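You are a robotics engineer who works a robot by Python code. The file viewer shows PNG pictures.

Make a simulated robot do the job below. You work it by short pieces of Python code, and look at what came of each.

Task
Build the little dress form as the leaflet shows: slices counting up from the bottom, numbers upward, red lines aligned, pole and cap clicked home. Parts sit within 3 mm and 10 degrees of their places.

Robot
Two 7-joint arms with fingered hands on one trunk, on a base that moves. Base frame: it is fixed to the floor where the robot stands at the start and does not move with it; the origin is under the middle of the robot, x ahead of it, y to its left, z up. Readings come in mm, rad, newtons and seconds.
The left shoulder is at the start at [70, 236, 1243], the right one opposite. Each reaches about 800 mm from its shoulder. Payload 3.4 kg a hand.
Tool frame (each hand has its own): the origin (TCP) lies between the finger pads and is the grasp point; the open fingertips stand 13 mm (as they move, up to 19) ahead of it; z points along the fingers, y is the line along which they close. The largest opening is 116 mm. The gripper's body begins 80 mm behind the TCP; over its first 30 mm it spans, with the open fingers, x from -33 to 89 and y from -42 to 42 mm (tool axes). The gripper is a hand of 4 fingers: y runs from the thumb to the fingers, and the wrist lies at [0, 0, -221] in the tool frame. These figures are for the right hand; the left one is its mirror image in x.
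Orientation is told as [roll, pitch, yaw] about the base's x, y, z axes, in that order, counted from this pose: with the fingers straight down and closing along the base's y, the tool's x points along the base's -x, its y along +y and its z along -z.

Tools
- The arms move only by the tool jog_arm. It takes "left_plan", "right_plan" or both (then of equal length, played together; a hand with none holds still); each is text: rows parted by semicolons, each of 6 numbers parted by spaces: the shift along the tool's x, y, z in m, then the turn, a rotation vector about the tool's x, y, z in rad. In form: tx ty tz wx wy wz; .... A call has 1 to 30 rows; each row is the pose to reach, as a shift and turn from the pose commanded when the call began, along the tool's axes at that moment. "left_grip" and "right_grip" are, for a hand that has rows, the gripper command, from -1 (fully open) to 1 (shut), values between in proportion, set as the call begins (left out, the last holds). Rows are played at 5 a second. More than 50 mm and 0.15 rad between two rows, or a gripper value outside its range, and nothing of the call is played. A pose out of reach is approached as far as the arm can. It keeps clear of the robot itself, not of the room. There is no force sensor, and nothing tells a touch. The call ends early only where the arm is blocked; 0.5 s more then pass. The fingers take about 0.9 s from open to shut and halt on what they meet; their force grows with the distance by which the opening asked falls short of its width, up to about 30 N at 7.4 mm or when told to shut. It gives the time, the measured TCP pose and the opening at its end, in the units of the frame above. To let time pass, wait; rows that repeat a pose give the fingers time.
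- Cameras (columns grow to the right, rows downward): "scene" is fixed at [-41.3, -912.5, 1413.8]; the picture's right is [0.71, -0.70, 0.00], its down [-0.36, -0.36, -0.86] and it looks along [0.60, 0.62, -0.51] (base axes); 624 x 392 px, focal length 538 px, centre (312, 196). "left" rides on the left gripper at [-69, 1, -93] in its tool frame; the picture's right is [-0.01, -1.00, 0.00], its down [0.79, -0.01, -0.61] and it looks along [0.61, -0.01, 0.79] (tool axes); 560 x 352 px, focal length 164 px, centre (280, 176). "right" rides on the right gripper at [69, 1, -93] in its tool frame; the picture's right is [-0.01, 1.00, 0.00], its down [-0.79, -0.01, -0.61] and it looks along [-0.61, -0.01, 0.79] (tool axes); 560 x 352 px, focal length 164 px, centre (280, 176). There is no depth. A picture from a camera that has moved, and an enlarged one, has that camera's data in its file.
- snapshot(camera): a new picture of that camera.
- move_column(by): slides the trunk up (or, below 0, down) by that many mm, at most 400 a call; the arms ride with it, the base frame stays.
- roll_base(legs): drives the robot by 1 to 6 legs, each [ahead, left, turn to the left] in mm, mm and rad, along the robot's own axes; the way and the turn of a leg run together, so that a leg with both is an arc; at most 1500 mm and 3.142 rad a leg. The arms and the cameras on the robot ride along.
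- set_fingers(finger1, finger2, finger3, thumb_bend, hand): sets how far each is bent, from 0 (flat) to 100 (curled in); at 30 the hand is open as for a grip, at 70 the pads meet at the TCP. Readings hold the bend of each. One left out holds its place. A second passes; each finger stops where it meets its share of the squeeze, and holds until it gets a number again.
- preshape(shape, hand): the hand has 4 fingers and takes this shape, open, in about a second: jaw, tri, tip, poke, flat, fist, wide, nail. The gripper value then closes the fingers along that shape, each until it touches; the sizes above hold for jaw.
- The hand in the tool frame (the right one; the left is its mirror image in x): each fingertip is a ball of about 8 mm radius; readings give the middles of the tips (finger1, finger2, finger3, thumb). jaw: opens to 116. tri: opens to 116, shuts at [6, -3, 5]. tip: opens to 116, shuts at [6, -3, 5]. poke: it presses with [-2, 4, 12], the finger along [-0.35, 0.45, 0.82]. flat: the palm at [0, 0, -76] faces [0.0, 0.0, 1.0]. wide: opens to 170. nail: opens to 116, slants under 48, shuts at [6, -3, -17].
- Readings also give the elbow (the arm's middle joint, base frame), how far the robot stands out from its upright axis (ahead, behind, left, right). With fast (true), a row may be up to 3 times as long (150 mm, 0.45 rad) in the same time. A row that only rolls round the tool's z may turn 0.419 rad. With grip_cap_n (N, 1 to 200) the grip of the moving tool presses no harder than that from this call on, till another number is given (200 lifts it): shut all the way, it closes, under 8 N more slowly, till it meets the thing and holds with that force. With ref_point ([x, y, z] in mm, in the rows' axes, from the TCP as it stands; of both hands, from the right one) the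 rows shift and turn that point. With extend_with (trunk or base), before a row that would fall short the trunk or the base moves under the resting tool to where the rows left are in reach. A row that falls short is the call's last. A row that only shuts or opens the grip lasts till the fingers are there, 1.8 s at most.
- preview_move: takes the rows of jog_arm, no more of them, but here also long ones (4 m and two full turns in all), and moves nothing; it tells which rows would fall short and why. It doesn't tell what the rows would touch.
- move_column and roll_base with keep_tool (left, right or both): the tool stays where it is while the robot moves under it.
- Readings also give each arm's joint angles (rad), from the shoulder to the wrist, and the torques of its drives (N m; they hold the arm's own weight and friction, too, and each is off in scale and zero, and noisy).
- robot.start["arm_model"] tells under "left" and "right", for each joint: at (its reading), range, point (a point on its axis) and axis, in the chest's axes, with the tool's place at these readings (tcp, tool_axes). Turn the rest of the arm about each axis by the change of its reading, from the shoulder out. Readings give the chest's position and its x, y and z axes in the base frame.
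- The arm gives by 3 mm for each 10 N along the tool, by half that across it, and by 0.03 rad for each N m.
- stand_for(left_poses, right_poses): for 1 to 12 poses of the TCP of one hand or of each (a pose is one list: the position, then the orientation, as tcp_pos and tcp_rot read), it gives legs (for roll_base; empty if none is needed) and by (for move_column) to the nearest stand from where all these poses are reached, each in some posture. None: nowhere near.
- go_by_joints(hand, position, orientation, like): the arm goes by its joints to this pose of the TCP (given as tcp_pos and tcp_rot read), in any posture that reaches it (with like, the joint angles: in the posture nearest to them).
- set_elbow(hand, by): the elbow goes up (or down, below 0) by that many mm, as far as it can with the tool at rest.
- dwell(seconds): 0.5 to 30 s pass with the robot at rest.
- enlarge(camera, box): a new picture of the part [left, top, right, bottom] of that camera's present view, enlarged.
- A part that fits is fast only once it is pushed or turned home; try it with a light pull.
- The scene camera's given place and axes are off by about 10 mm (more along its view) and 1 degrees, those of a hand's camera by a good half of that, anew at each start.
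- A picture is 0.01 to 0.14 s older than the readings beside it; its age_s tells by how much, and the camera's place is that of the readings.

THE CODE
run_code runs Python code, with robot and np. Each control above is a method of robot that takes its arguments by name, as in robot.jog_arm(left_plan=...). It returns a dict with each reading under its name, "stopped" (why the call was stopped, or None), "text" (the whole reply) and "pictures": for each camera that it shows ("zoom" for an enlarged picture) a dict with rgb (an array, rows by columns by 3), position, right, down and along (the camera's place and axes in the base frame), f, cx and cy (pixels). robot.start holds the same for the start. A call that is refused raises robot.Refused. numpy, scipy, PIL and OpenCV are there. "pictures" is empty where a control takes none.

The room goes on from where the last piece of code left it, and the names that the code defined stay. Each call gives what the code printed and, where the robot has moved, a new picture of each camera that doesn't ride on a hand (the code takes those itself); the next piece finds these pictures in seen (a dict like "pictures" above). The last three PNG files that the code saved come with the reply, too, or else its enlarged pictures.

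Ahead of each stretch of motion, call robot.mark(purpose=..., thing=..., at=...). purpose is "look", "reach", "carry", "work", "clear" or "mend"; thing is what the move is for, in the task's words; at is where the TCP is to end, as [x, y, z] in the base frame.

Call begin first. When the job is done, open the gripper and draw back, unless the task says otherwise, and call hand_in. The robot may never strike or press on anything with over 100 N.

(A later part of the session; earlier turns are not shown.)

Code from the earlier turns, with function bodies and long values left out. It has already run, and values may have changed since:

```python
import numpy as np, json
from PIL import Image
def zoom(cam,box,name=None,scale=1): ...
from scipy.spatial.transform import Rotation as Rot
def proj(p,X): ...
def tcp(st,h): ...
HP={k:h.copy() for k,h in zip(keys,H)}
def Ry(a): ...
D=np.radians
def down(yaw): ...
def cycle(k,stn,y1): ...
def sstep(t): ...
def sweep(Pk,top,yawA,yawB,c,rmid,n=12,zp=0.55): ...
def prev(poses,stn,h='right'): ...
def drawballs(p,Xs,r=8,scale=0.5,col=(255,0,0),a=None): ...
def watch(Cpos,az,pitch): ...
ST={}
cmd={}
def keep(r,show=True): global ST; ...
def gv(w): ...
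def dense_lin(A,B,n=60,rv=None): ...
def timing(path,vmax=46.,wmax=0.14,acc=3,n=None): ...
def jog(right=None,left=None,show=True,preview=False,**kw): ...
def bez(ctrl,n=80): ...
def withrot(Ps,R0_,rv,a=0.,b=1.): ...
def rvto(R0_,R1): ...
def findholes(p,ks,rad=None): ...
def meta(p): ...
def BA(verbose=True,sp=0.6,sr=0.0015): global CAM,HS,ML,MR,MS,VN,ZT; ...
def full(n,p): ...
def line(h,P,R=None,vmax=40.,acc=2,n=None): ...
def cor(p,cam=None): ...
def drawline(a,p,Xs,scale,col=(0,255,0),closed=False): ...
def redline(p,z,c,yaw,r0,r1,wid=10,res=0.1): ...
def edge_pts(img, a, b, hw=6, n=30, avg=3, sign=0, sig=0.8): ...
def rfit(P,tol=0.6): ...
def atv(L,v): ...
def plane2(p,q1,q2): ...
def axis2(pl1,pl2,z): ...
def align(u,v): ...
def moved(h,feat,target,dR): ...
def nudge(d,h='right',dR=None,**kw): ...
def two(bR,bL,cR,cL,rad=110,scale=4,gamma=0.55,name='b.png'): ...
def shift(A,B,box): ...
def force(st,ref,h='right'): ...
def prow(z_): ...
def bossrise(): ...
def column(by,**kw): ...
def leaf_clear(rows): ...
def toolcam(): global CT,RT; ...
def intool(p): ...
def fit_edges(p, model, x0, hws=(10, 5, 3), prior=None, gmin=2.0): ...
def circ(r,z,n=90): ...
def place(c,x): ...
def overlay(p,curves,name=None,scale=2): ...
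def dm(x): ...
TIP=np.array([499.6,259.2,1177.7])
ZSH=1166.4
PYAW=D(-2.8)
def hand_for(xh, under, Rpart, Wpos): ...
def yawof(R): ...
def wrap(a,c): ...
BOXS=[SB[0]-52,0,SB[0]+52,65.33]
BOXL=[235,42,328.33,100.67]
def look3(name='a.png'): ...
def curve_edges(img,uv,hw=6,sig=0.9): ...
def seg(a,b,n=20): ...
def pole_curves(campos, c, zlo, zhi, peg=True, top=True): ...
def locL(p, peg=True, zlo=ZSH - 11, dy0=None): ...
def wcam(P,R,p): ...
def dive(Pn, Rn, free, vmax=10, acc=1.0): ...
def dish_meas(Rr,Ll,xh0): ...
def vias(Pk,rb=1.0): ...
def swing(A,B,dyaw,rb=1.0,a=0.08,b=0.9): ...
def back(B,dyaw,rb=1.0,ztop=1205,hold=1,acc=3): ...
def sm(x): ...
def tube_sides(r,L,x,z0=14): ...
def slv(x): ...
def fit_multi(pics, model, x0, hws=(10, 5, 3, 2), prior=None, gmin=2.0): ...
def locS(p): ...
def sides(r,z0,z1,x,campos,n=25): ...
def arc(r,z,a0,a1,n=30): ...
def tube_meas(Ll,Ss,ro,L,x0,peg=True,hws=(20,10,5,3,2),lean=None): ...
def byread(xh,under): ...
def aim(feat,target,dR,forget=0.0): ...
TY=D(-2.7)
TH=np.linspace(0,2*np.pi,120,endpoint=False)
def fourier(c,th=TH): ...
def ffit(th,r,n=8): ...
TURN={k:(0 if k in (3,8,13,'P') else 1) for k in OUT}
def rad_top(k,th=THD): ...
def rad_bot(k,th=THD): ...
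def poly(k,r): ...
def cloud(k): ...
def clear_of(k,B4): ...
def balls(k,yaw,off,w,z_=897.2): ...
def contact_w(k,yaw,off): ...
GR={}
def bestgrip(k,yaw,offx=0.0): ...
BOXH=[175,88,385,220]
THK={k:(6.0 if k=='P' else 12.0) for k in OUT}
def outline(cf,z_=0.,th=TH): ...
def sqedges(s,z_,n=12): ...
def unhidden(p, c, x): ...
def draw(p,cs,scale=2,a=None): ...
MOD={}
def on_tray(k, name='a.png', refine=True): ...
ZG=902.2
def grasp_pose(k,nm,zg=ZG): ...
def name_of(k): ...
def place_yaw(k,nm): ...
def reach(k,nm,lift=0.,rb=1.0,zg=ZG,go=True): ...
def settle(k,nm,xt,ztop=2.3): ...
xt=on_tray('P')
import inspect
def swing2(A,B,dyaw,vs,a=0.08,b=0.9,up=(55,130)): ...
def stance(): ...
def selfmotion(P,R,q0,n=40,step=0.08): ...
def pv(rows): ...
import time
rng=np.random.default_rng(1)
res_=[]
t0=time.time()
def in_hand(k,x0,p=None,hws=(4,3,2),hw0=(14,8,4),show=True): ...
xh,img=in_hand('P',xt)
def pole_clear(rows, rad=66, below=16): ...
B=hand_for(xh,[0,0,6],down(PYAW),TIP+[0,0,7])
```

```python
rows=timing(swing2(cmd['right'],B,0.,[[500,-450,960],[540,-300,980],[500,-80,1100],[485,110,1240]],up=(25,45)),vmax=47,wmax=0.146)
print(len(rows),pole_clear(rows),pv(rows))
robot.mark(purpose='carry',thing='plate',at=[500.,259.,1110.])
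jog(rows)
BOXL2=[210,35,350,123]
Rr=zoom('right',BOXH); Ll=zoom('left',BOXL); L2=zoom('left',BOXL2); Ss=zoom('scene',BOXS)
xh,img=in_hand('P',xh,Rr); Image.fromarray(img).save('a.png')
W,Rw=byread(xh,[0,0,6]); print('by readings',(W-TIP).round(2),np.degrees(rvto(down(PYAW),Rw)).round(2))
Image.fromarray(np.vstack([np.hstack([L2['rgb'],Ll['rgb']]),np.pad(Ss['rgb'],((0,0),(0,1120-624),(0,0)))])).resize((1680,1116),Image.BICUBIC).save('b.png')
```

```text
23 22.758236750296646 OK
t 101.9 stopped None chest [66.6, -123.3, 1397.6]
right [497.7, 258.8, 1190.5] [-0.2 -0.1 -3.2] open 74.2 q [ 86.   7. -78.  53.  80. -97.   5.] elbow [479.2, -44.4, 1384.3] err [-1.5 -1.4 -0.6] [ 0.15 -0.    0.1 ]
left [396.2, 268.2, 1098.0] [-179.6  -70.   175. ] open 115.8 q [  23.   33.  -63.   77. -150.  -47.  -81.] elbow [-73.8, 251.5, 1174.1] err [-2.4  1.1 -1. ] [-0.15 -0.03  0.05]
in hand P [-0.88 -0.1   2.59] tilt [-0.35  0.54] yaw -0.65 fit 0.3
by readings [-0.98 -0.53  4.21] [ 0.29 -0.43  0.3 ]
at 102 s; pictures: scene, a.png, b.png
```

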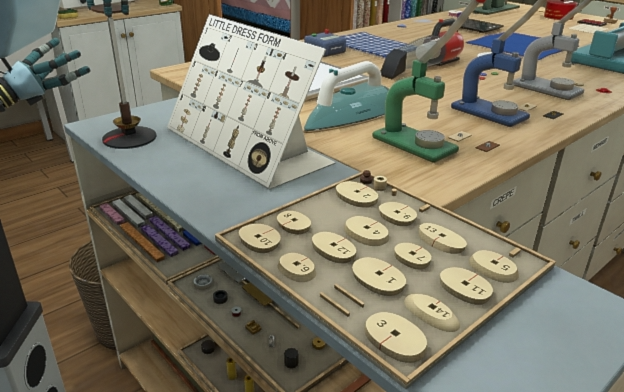

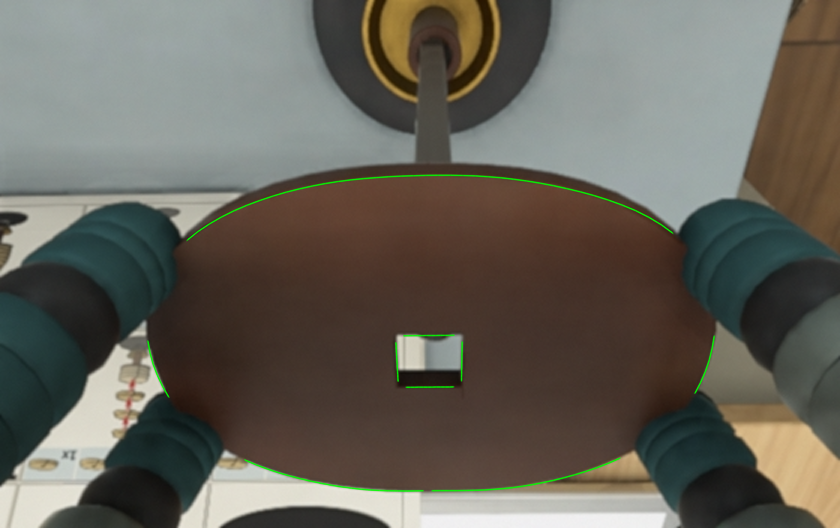

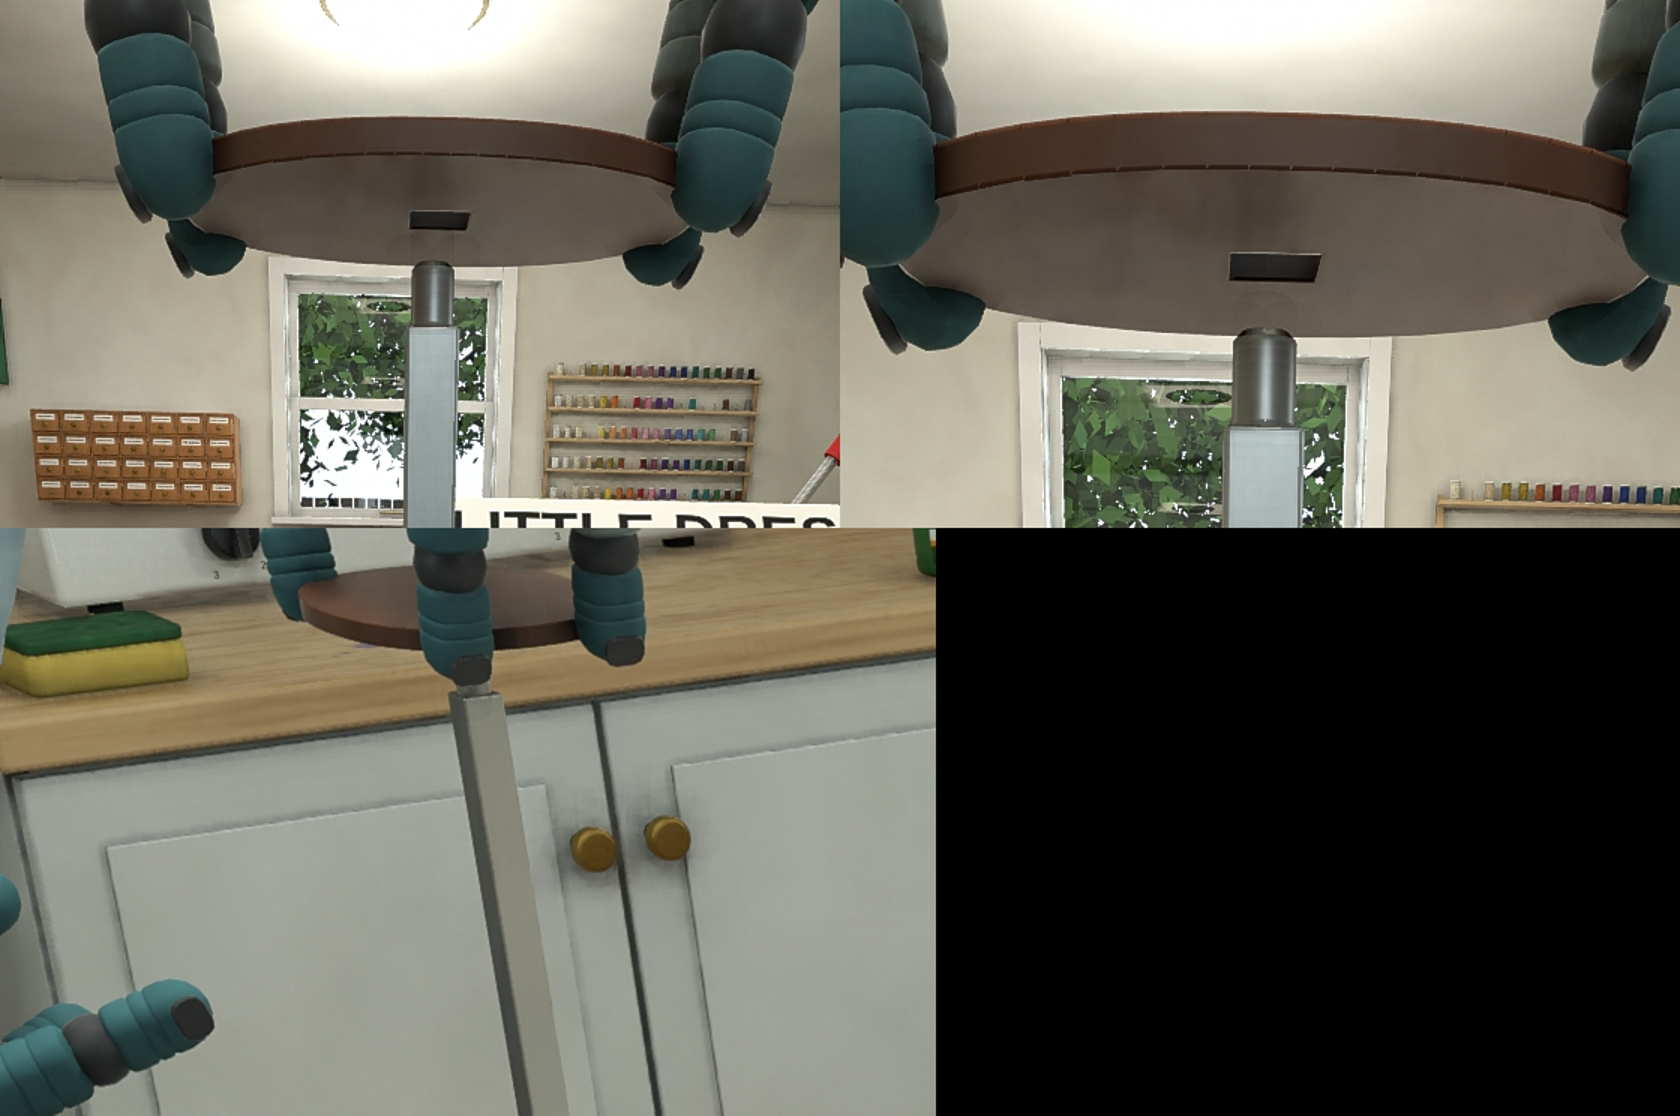

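```python
def finger_mask(o,W,rad=11.0):
    Pm,Rm=tcp(ST,'right'); Pm=Pm+[-0.9,-1.3,0.5]; T=np.array(ST['right_fingertips']); ok=np.ones(len(W),bool); d=W-o; dd=(d*d).sum(1)
    for t in T:
        for s in np.linspace(0,1,9):
            f=Pm+Rm@(t+s*np.array([0,np.sign(t[1])*(30-0.33*abs(t[1])),-42])); u=np.clip(((f-o)@d.T)/dd,0,1)
            ok&=np.linalg.norm(o+d*u[:,None]-f,axis=1)>rad+2*s
    return ok
def runs_of(c,ok):
    idx=np.where(ok)[0]; return [c[r_] for r_ in np.split(idx,np.where(np.diff(idx)>1)[0]+1) if len(r_)>=3]
def rim_pts(k,bottom):
    r=rad_bot(k,TH) if (bottom and k!='P') else fourier(MOD[k],TH)
    return np.c_[-r*np.cos(TH),r*np.sin(TH),np.full(len(TH),THK[k]*1.0 if bottom else 0.)]
def part_curves(k,p,x,hole=True):
    o=p['position']; Rp=Rot.from_rotvec(x[3:]).as_matrix(); c=Rp.T@(o-x[:3]); below=c[2]>0
    top,bot=rim_pts(k,False),rim_pts(k,True); tg=np.gradient(top,axis=0); nrm=np.cross(tg,bot-top); nrm*=np.sign((nrm[:,:2]*top[:,:2]).sum(1))[:,None]; nrm/=np.linalg.norm(nrm,axis=1)[:,None]
    v=c-top; v/=np.linalg.norm(v,axis=1)[:,None]; face=(nrm*v).sum(1)>0.12
    out=[]
    for cv,vis in (((bot,np.ones(len(TH),bool)),(top,face)) if below else ((top,np.ones(len(TH),bool)),(bot,face))):
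        W=place(cv,x); uv=proj(p,W); H_,W_=p['rgb'].shape[:2]
        ok=vis&finger_mask(o,W)&(uv[:,0]>8)&(uv[:,0]<W_-8)&(uv[:,1]>8)&(uv[:,1]<H_-8)&(np.abs(uv[:,0]-proj(p,TIP[None])[0,0])>(24 if below else 0))
        out+=runs_of(cv,ok)
    if hole:
        for e in sqedges(10.75,THK[k] if below else 0): out+=runs_of(e,finger_mask(o,place(e,x)))
    return out
def at_pole(k,xh,peg=True,name='b.png',hole=True):
    L2=zoom('left',BOXL2); Ll=zoom('left',BOXL); Ss=zoom('scene',BOXS)
    lp,dl,e0,cs=locL(Ll,peg); l2=cor(L2,'left'); l2=dict(l2,position=lp['position']); sp=locS(Ss)
    W,Rw=byread(xh,[0,0,0]); x0=np.r_[W+VB,Rot.from_matrix(Rw).as_rotvec()]; R0=Rw
    full6=lambda y:np.r_[y[:3],Rot.from_matrix(Rot.from_rotvec(y[3:]).as_matrix()@R0).as_rotvec()]
    pics=[l2,lp,sp]; y=np.r_[x0[:3],0,0,0]
    for hws in ((7,4),(3,2)):
        C=[part_curves(k,l2,full6(y),False),sqedges(10.75,THK[k]) if hole else [],part_curves(k,sp,full6(y))]
        y,e=fit_multi(pics,lambda y:[[place(c,full6(y)) for c in cc] for cc in C],y,hws,prior=lambda y:np.r_[(y[:3]-x0[:3])/1.5,y[3:]/0.01])
    x=full6(y); Rw=Rot.from_rotvec(x[3:]).as_matrix(); U=place(np.array([0,0,THK[k]]),x)
    ims=[draw(p,[place(c,x) for c in cc]+(cs if p is lp else []),1.5 if p is not sp else 1.346) for p,cc in zip(pics,C)]
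    Image.fromarray(np.vstack([np.hstack(ims[:2]),np.pad(ims[2][:527],((0,0),(0,1680-ims[2].shape[1]),(0,0)))])).save(name)
    Rt=down(PYAW+np.pi*np.round((yawof(Rw)-PYAW)/np.pi))
    print('underside less tip',(U-TIP).round(2),'less readings',(x[:3]-W).round(2),'turn needed deg',np.degrees(rvto(Rw,Rt)).round(2),'fit',round(e0,2),round(e,2),'left cam',dl.round(2))
    return U,Rw,Rt
VB=np.array([-0.9,-1.3,0.5])
U,Rw,Rt=at_pole('P',xh)
```

```text
underside less tip [-1.3  -0.83  6.28] less readings [-0.36 -0.25  2.07] turn needed deg [0.22 0.81 0.19] fit 0.33 0.18 left cam [-0.61  0.93]
at 102 s; pictures: b.png
```

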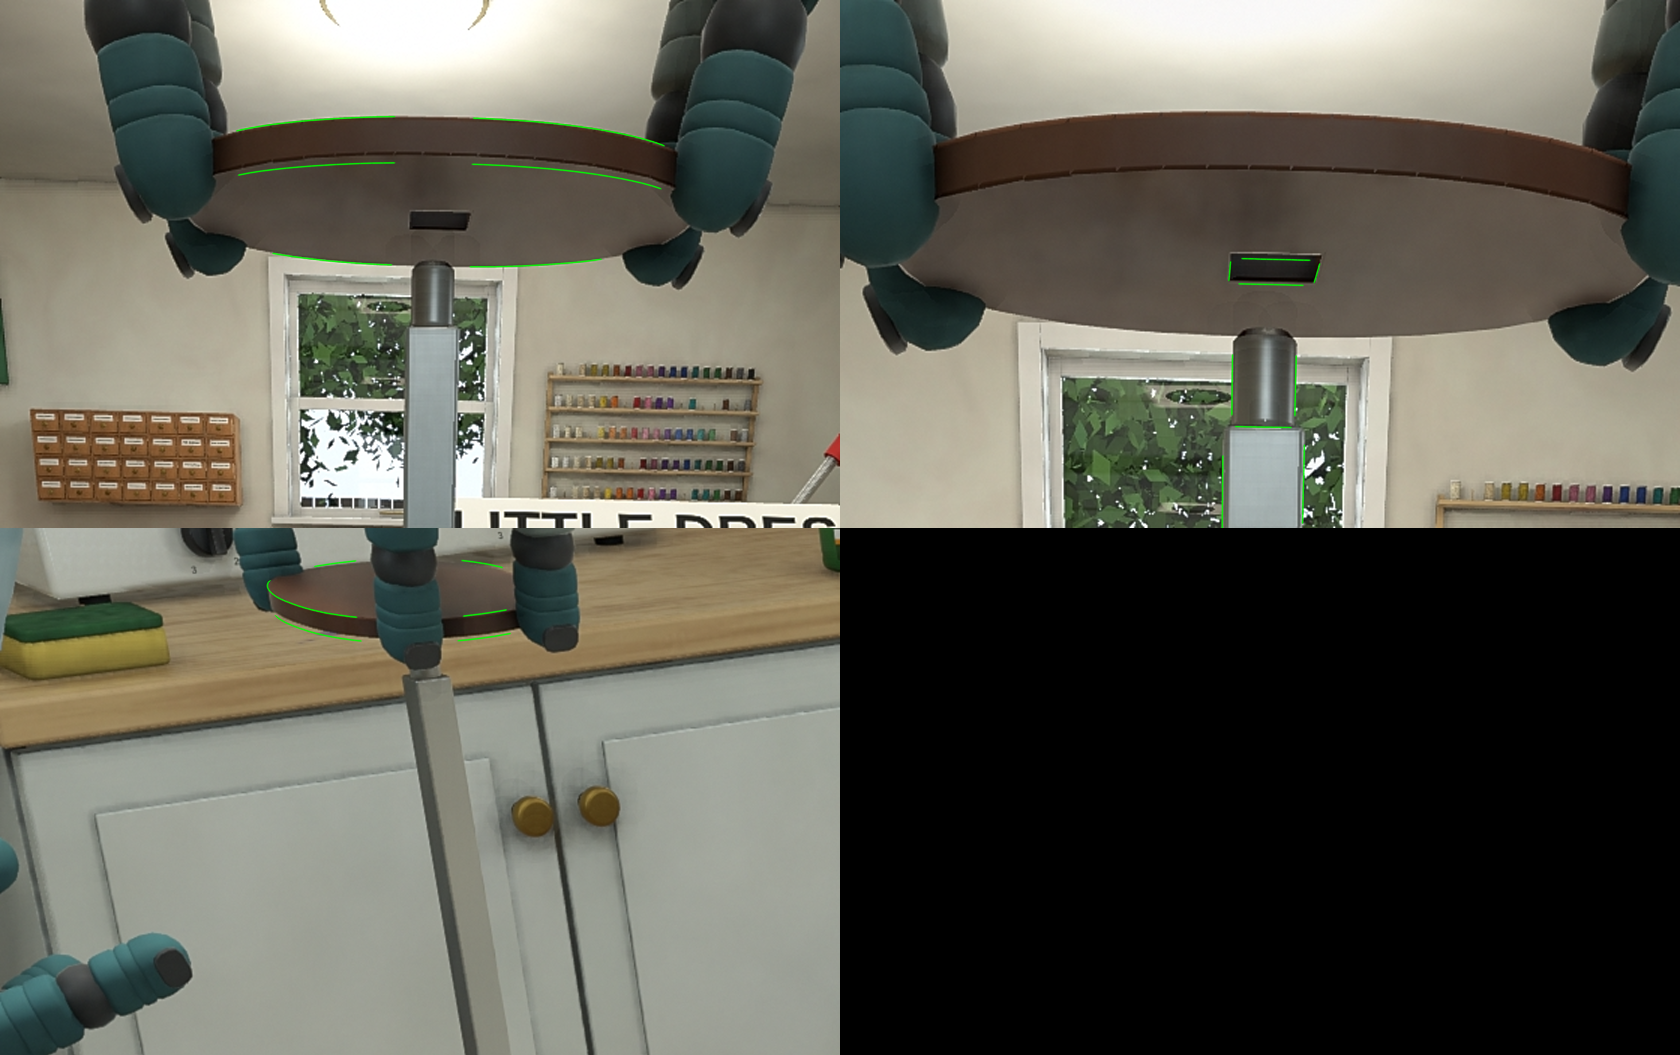

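```python
THK['P']=4.9
U,Rw,Rt=at_pole('P',xh)
```

```text
underside less tip [-1.22 -0.93  6.77] less readings [-0.18 -0.35  1.46] turn needed deg [ 0.23 -0.22 -0.3 ] fit 0.34 0.29 left cam [-0.61  0.93]
at 102 s; pictures: b.png
```

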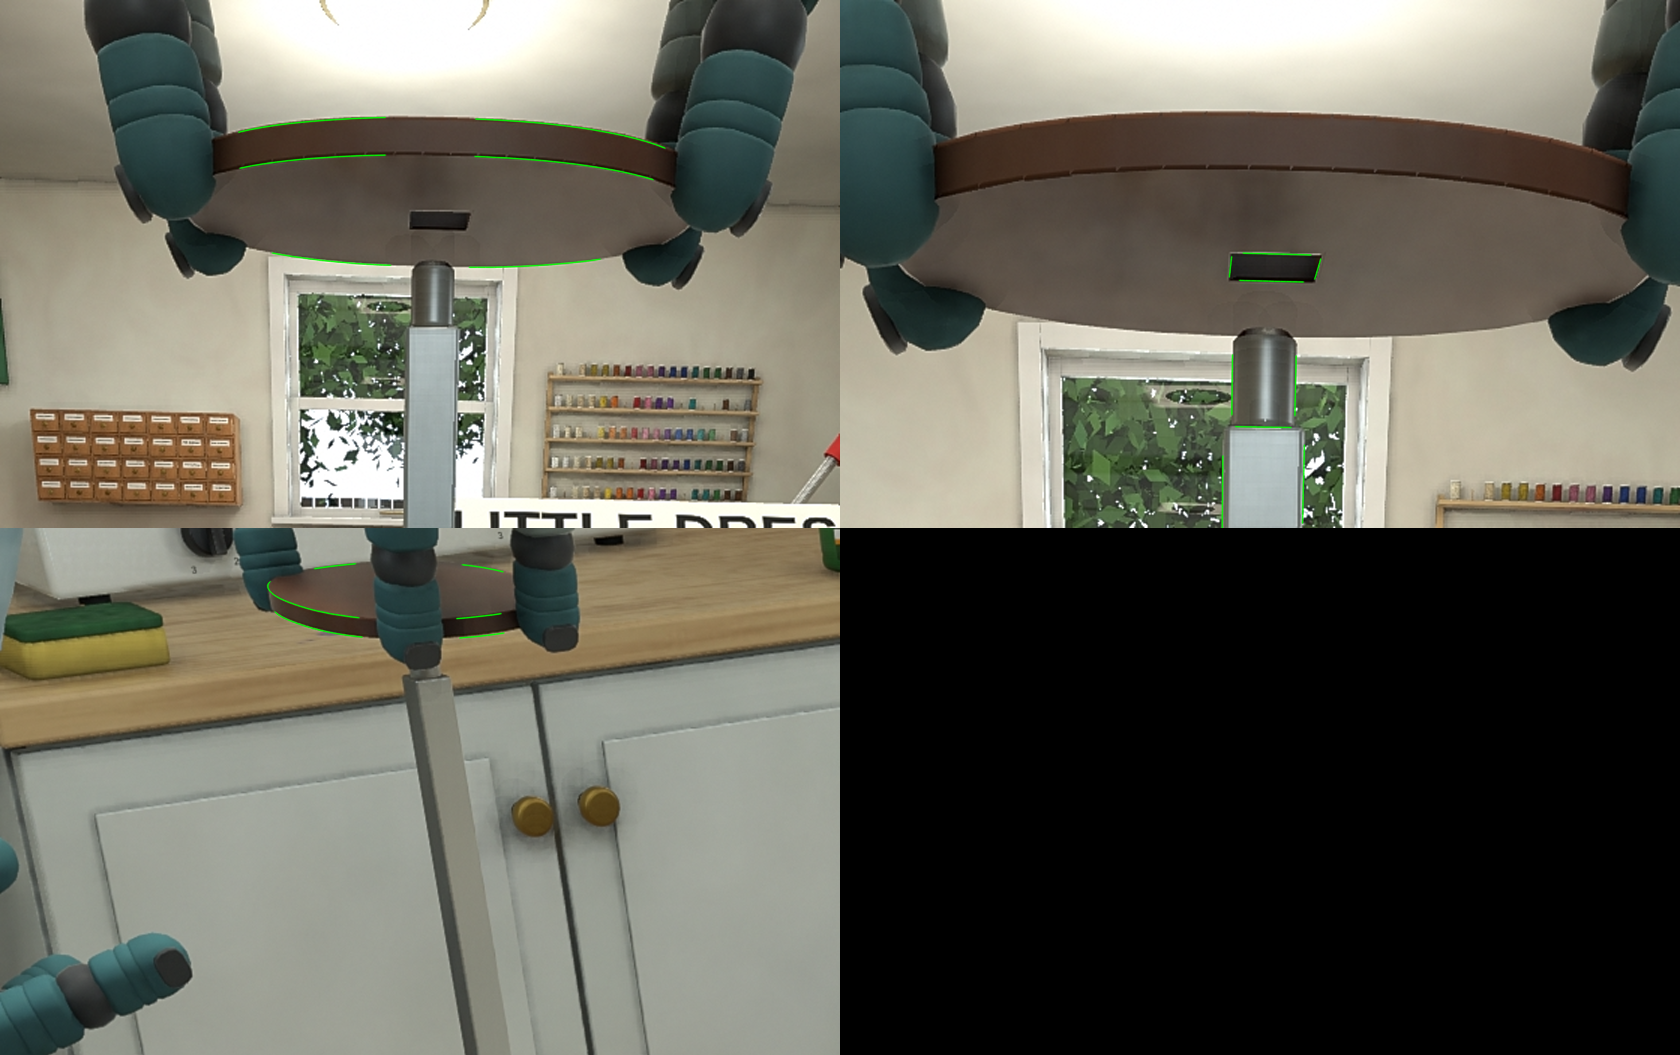

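```python
dR=Rt@Rw.T
Pn,Rn=moved('right',U,np.r_[TIP[:2],ZSH+2.0],dR)
jog(dive(Pn,Rn,5,vmax=10)); REF=dict(ST)
Rr=zoom('right',BOXH); xh,img=in_hand('P',xh,Rr); Image.fromarray(img).save('a.png')
U,Rw,Rt=at_pole('P',xh,peg=False)
```

```text
t 103.1 stopped None chest [66.5, -123.2, 1397.6]
right [500.9, 259.7, 1175.7] [-0.1 -0.5 -3.6] open 74.4 q [ 85.   6. -79.  53.  79. -95.   5.] elbow [472.8, -45.7, 1378.3] err [ 0.5 -1.4  0.7] [ 0.01 -0.19 -0.06]
left [396.1, 268.3, 1098.0] [-179.6  -70.   175. ] open 115.8 q [  23.   33.  -63.   77. -150.  -47.  -81.] elbow [-73.8, 251.5, 1174.1] err [-2.5  1.2 -1. ] [-0.15 -0.03  0.05]
in hand P [-0.89 -0.07  2.65] tilt [-0.42  0.58] yaw -0.6 fit 0.32
underside less tip [ 1.71 -0.11 -8.66] less readings [-0.5  -0.46  0.87] turn needed deg [ 0.12 -0.01 -0.11] fit 0.49 0.3 left cam [-0.48  0.8 ]
at 103 s; pictures: scene, a.png, b.png
```

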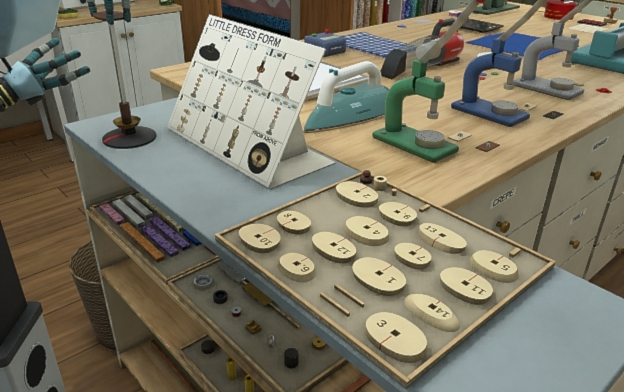

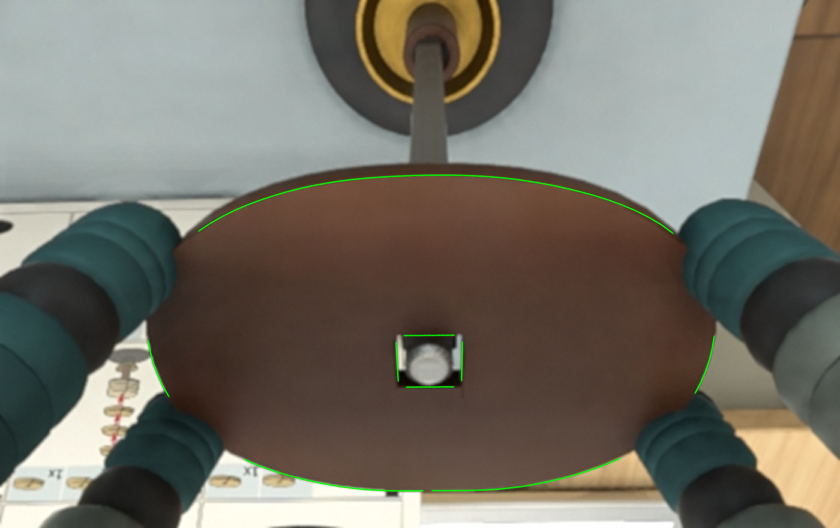

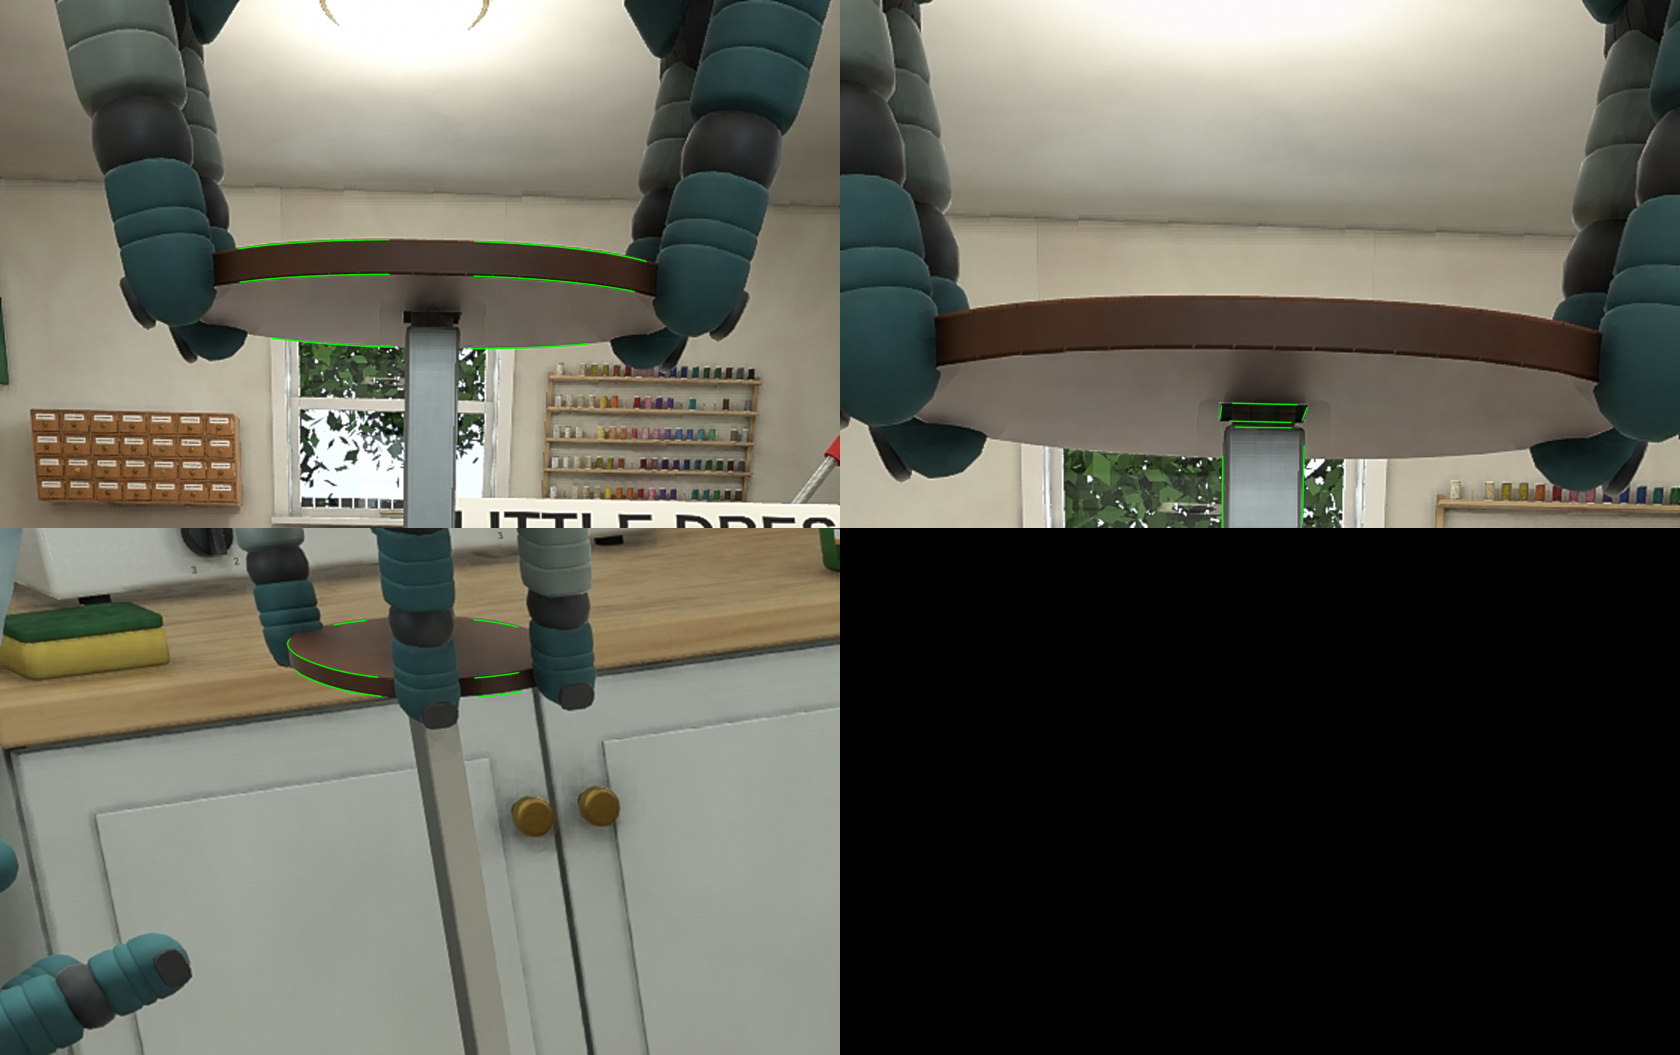

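```python
Pn=cmd['right'][0]+[-1.4,0.1,-9]
jog(dive(Pn,cmd['right'][1],1.8,vmax=4))
print('force',force(ST,REF).round(1))
Rr=zoom('right',BOXH); xh2,img=in_hand('P',xh,Rr); Image.fromarray(img).save('a.png')
L2=zoom('left',BOXL2,'b.png',1.5)
```

```text
t 104.6 stopped None chest [66.4, -123.6, 1397.6]
right [499.9, 260.2, 1166.7] [-0.1 -0.5 -3.6] open 74.4 q [ 84.   6. -79.  52.  79. -94.   5.] elbow [472.9, -44.3, 1371.0] err [ 0.9 -1.   0.7] [ 0.01 -0.19 -0.06]
left [396.1, 268.1, 1098.2] [-179.6  -69.9  175.1] open 115.8 q [  23.   33.  -63.   77. -150.  -47.  -81.] elbow [-73.8, 251.5, 1174.1] err [-2.5  1.  -0.8] [-0.16 -0.09  0.1 ]
force [0.3 0.6 0. ]
in hand P [-0.85 -0.09  2.6 ] tilt [-0.26  0.5 ] yaw -0.72 fit 0.29
at 105 s; pictures: scene, a.png, b.png
```

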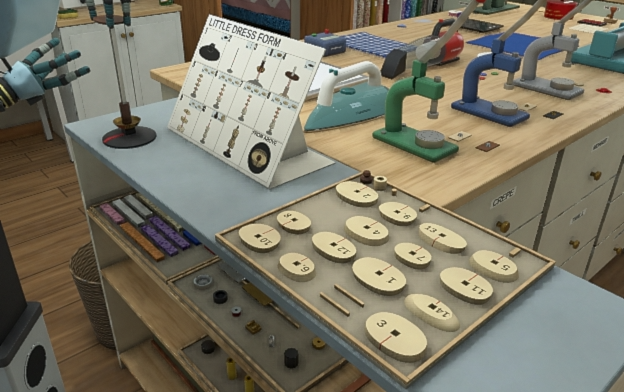

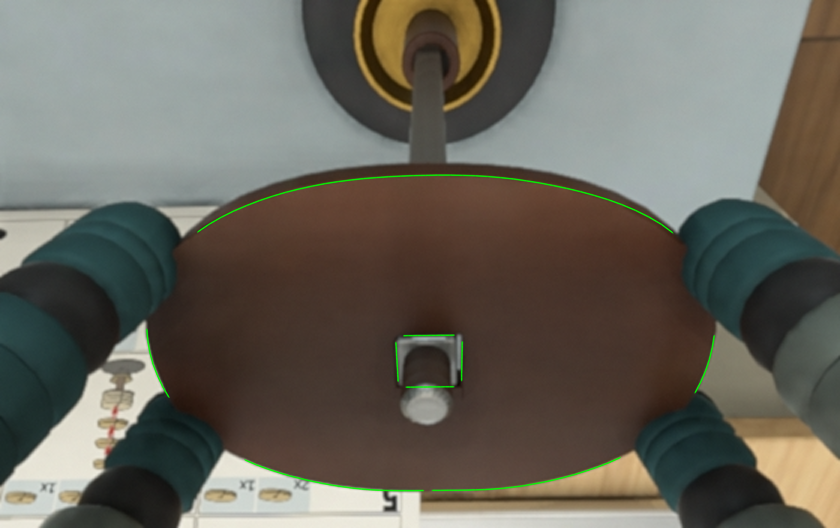

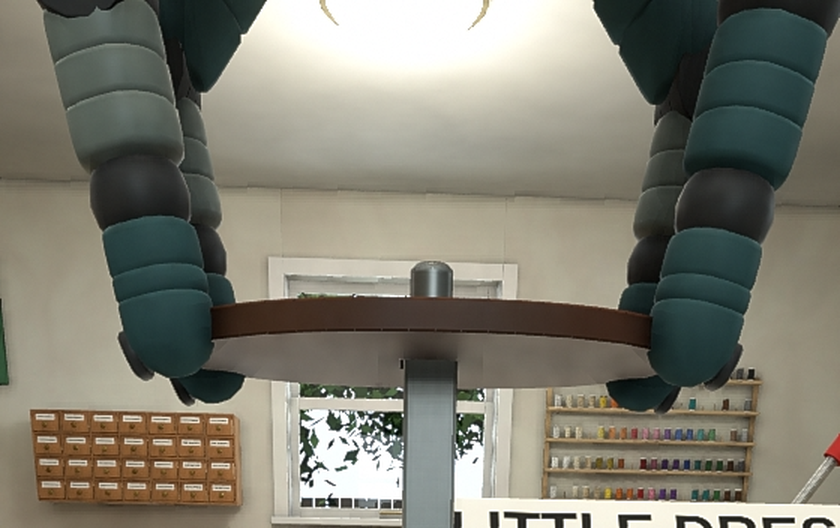

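```python
jog(line('right',np.r_[cmd['right'][0][:2]+[-0.3,-0.3],1110],vmax=18,acc=2))
print('force',force(ST,REF).round(1))
robot.mark(purpose='clear',thing='plate',at=[float(v) for v in cmd['right'][0].round()])
jog([cmd['right']],right_grip=gv(90))
BOXT=[60,60,220,160.5]
T=zoom('scene',BOXT,'b.png',1.5); Rr=zoom('right',BOXH,'a.png',1.5)
```

```text
t 106.2 stopped None chest [65.2, -124.4, 1399.9]
right [498.2, 260.1, 1108.8] [-0.1 -0.5 -3.6] open 74.5 q [ 79.   5. -82.  50.  77. -88.   4.] elbow [468.5, -43.9, 1351.9] err [-0.5 -0.8 -1.2] [ 0.01 -0.19 -0.06]
left [396.1, 268.3, 1098.1] [-179.6  -70.   175. ] open 115.8 q [  23.   32.  -64.   76. -150.  -47.  -81.] elbow [-73.4, 251.6, 1180.4] err [-2.5  1.2 -0.9] [-0.15 -0.03  0.05]
force [-0.2  0.2 -0.2]
t 107.2 stopped None chest [65.2, -124.2, 1399.9]
right [498.2, 260.3, 1109.0] [-0.1 -0.5 -3.6] open 91.3 q [ 79.   5. -82.  50.  77. -88.   4.] elbow [468.5, -43.9, 1351.9] err [-0.5 -0.6 -1. ] [ 0.01 -0.19 -0.06]
left [396.1, 268.4, 1098.0] [-179.6  -70.   175. ] open 115.8 q [  23.   32.  -64.   76. -150.  -47.  -81.] elbow [-73.4, 251.6, 1180.4] err [-2.5  1.3 -1. ] [-0.15 -0.03  0.05]
at 107 s; pictures: scene, b.png, a.png
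```

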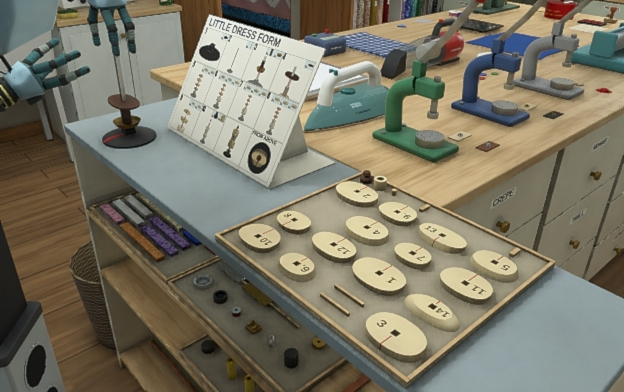

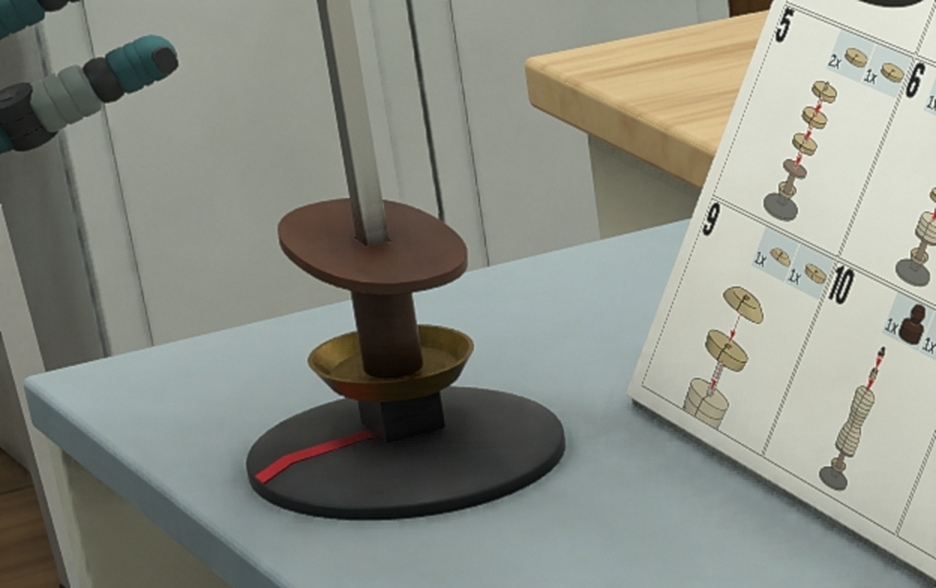

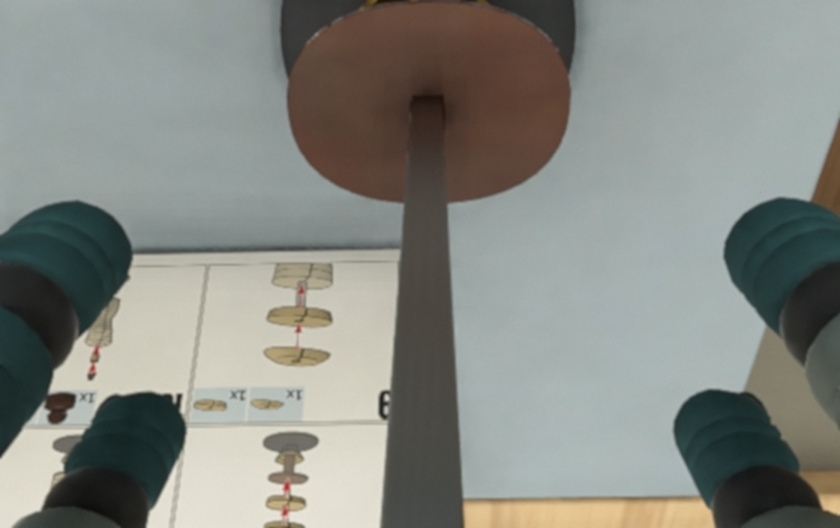

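```python
def gpose(k,s,zg=ZG):
    yaw,off,w,w0=GR[k,'short']; R=down(yaw); G=np.r_[HP[k][:2],zg]+R@np.r_[off,0]+[0.5,0,0]
    y=yaw if s>0 else yaw-np.pi
    return G,down(y),w,y
def carry_opts(k,y):
    yp=y-TY+PYAW
    return [yp] if not TURN[k] else ([yp+np.pi,yp-np.pi] if (y>0)==(ST['right_joint angles'][5]>0) else [yp-np.pi,yp+np.pi])
def plan_reach(k,lift=0.,zg=ZG,ss=None,rbs=(1.0,1.15,0.85),verbose=True):
    A=ST['right_joint angles'][5]>0; out=[]
    y0=wrap(yawof(cmd['right'][1]),D(170) if A else D(-10))
    for s in (ss or ((1,-1) if A else (-1,1))):
        G,R,w,y=gpose(k,s,zg); dy=wrap(y,D(170) if A else D(-10))-y0
        for rb in rbs:
            rows=back((G+[0,0,lift],R),dy,rb,hold=0); lc=leaf_clear(rows); t=pv(rows) if len(rows)<=30 else 'too many rows'
            yp=y-TY+PYAW; t2=[]
            if t=='OK':
                for d_ in ((np.pi,-np.pi) if TURN[k] else (0,)):
                    sw=timing(swing((G,R),(TIP+[0,0,20],down(yp+d_)),yp+d_-y,rb),n=16,acc=0.01)
                    t2.append(pv(rows[2::3]+[(G,R)]+sw+[(np.r_[TIP[:2],1110],down(yp+d_))]))
            if verbose: print('reach',k,'s',s,'rb',rb,'turn',round(np.degrees(dy)),len(rows),'rows, leaflet',round(lc),t[:90],[u[:70] for u in t2])
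            if t=='OK' and lc>25 and 'OK' in t2: return dict(k=k,s=s,rows=rows,w=w,G=G+[0,0,lift],y=y,rb=rb)
PL=plan_reach(1)
```

```text
reach 1 s -1 rb 1.0 turn -89 26 rows, leaflet 50 OK ['OK', ' row 19, 20, 21, 22, 23, 24, 25, 26 (row 19: joint 2, 7 at its end (1 ']
at 107 s; pictures: scene
```

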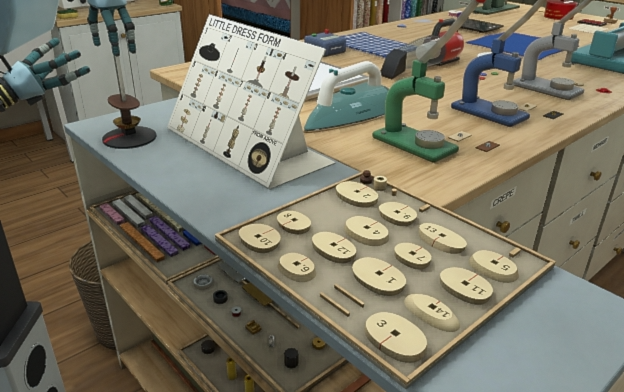

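```python
def do_reach(PL):
    robot.mark(purpose='reach',thing=name_of(PL['k']),at=[float(v) for v in PL['G'].round()])
    jog(PL['rows'],right_grip=gv(PL['w']))
do_reach(PL)
xt=on_tray(1)
```

```text
t 113.0 stopped None chest [65.3, -127.6, 1400.3]
right [507.5, -523.5, 901.1] [  0.   -0.3 -92.4] open 69.6 q [  96.  133. -145.   88.   86.  -39.    8.] elbow [315.7, -510.3, 1360.1] err [ 1.5 -2.9 -1.1] [-0.29  0.01  0.28]
left [396.3, 267.2, 1097.6] [-179.7  -70.   175.1] open 115.8 q [  23.   32.  -64.   76. -151.  -47.  -81.] elbow [-71.4, 249.6, 1176.2] err [-2.3  0.1 -1.4] [-0.11 -0.03 -0.  ]
on tray 1 tool [3.11 0.02 0.82] yaw off -0.08 world less map [0.3  0.29 0.37] fit 0.18
at 113 s; pictures: scene, a.png
```

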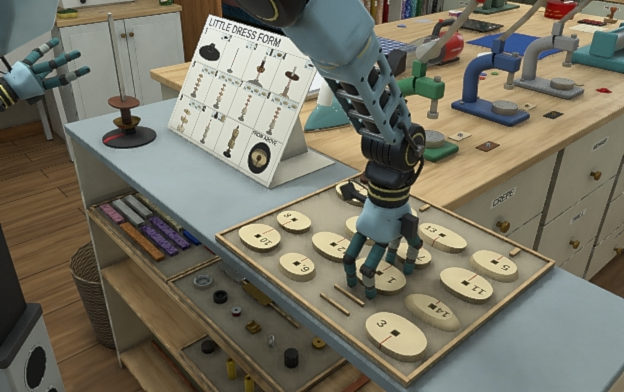

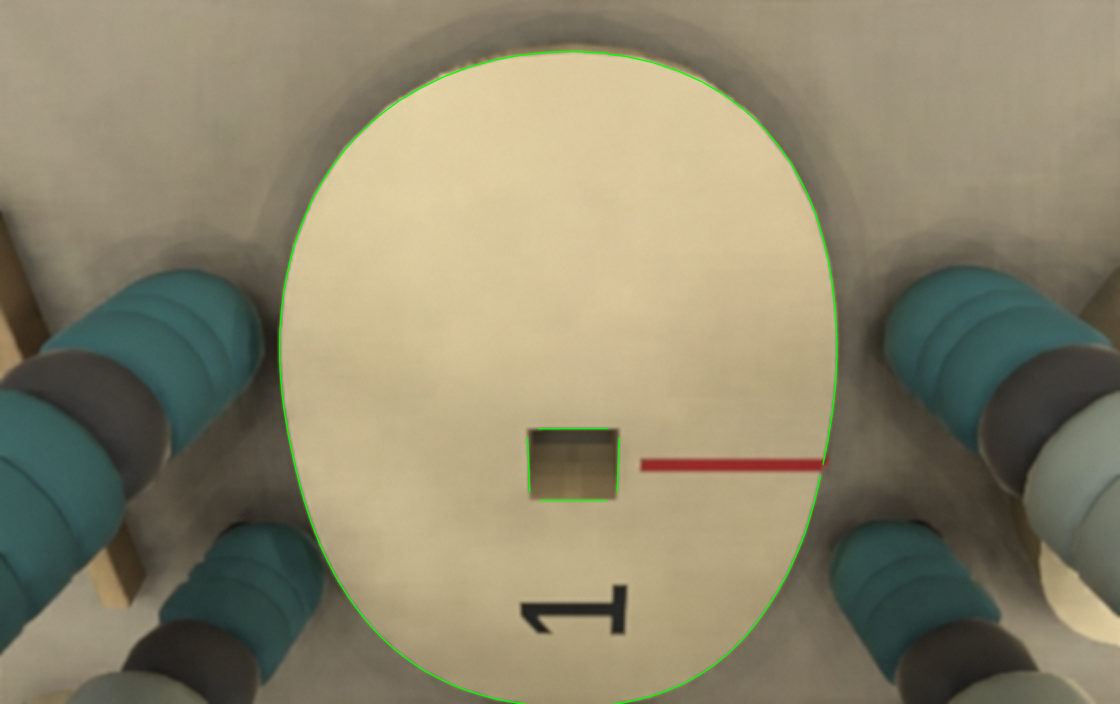

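```python
BOXH=[170,88,390,226.3]
def grab(k,xt):
    robot.mark(purpose='reach',thing=name_of(k),at=[float(v) for v in cmd['right'][0].round()])
    jog([cmd['right']],right_grip=1.0,grip_cap_n=12); print(ST['right_fingertips'])
    xh,img=in_hand(k,xt); Image.fromarray(img).save('a.png'); return xh
OFF2=np.array([-0.6,-0.9,0.8])
def plan_carry(k,xh,hover=6.5,verbose=True):
    A=cmd['right']; Rpart=down(PYAW+np.pi*TURN[k]); Rp=Rot.from_rotvec(xh[3:6]).as_matrix(); R=Rpart@Rp.T
    B=(TIP+[0,0,hover]-R@place(np.array([0,0,THK[k]]),xh)-OFF2,R); d0=wrap(yawof(R)-yawof(A[1]),0)
    ds=[d0] if not TURN[k] else sorted([wrap(d0,np.pi),wrap(d0,-np.pi)],key=lambda d:abs(ST['right_joint angles'][6]-d-0.0))
    for d_ in ds:
        for rb in (1.0,1.15,0.85):
            rows=timing(swing(A,B,d_,rb),vmax=47,wmax=0.146); lc=leaf_clear(rows); pc=pole_clear(rows)
            t='too many rows' if len(rows)>30 else pv(rows+[(np.r_[B[0][:2],1110],R)] if len(rows)<30 else rows)
            if verbose: print('carry',k,'turn',round(np.degrees(d_)),'rb',rb,len(rows),'rows, leaflet',round(lc),'pole',round(pc),t[:100])
            if t=='OK' and lc>25 and pc>8: return rows
xh=grab(1,xt); rows=plan_carry(1,xh)
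```

```text
t 113.9 stopped None chest [65.1, -127.2, 1400.2]
right [506.1, -522.7, 900.9] [  0.   -0.1 -92.5] open 59.4 q [  96.  133. -145.   88.   86.  -39.    8.] elbow [316.2, -510.8, 1357.8] err [ 0.1 -2.1 -1.3] [-0.11  0.01  0.17]
left [396.1, 267.5, 1097.5] [-179.7  -70.   175.1] open 115.8 q [  23.   32.  -64.   76. -151.  -47.  -81.] elbow [-70.0, 250.2, 1181.0] err [-2.5  0.4 -1.5] [-0.11 -0.03 -0.  ]
[[19.5, 38.7, 3.5], [-18.7, 38.7, 4.1], [-19.3, -38.4, 4.4], [19.5, -37.2, 4.0]]
in hand 1 [2.31 1.6  0.82] tilt [0.26 0.21] yaw -89.23 fit 0.13
carry 1 turn 181 rb 1.0 28 rows, leaflet 53 pole 24 OK
at 114 s; pictures: scene, a.png
```

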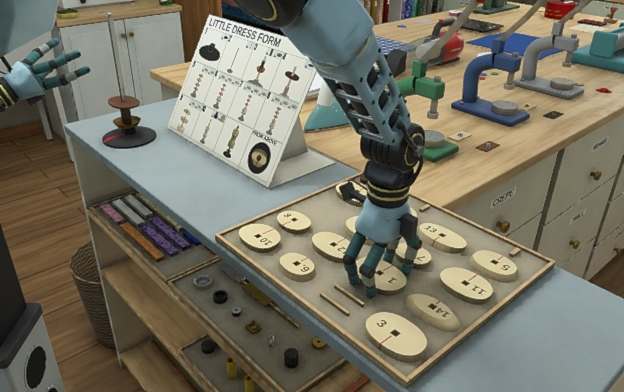

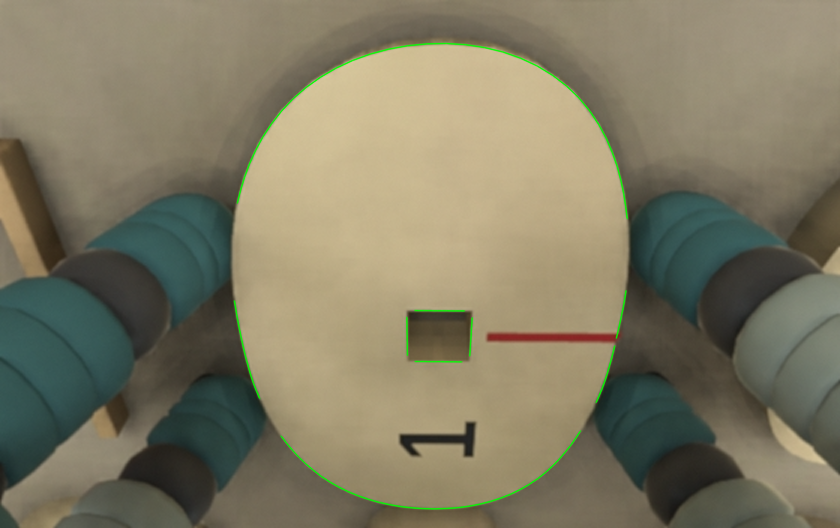

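```python
def zrest(k): return 975.+12*k
def do_carry(k,rows,xh):
    robot.mark(purpose='carry',thing=name_of(k),at=[500.,259.,float(max(1110,zrest(k)+2))])
    jog(rows)
    xh,img=in_hand(k,xh); Image.fromarray(img).save('a.png')
    return (xh,)+at_pole(k,xh)
xh,U,Rw,Rt=do_carry(1,rows,xh)
```

```text
t 120.5 stopped None chest [66.1, -123.0, 1397.1]
right [502.8, 263.1, 1194.2] [-0.2 -0.3 88.2] open 52.5 q [ 85.   5. -75.  51.  77. -98. -88.] elbow [472.0, -43.2, 1380.8] err [ 0.9  0.8 -2. ] [ 0.03 -0.02  0.2 ]
left [397.6, 268.3, 1097.1] [-179.6  -70.   175. ] open 115.8 q [  23.   33.  -63.   77. -150.  -47.  -81.] elbow [-75.9, 249.5, 1177.3] err [-1.   1.2 -1.9] [-0.15 -0.03  0.05]
in hand 1 [ 0.08  1.71 -0.04] tilt [ 2.19 -0.81] yaw -88.61 fit 0.16
underside less tip [0.71 0.36 5.85] less readings [-1.12 -3.48  1.31] turn needed deg [ 0.21  1.63 -0.76] fit 0.43 0.28 left cam [-0.65  0.77]
at 121 s; pictures: scene, a.png, b.png
```

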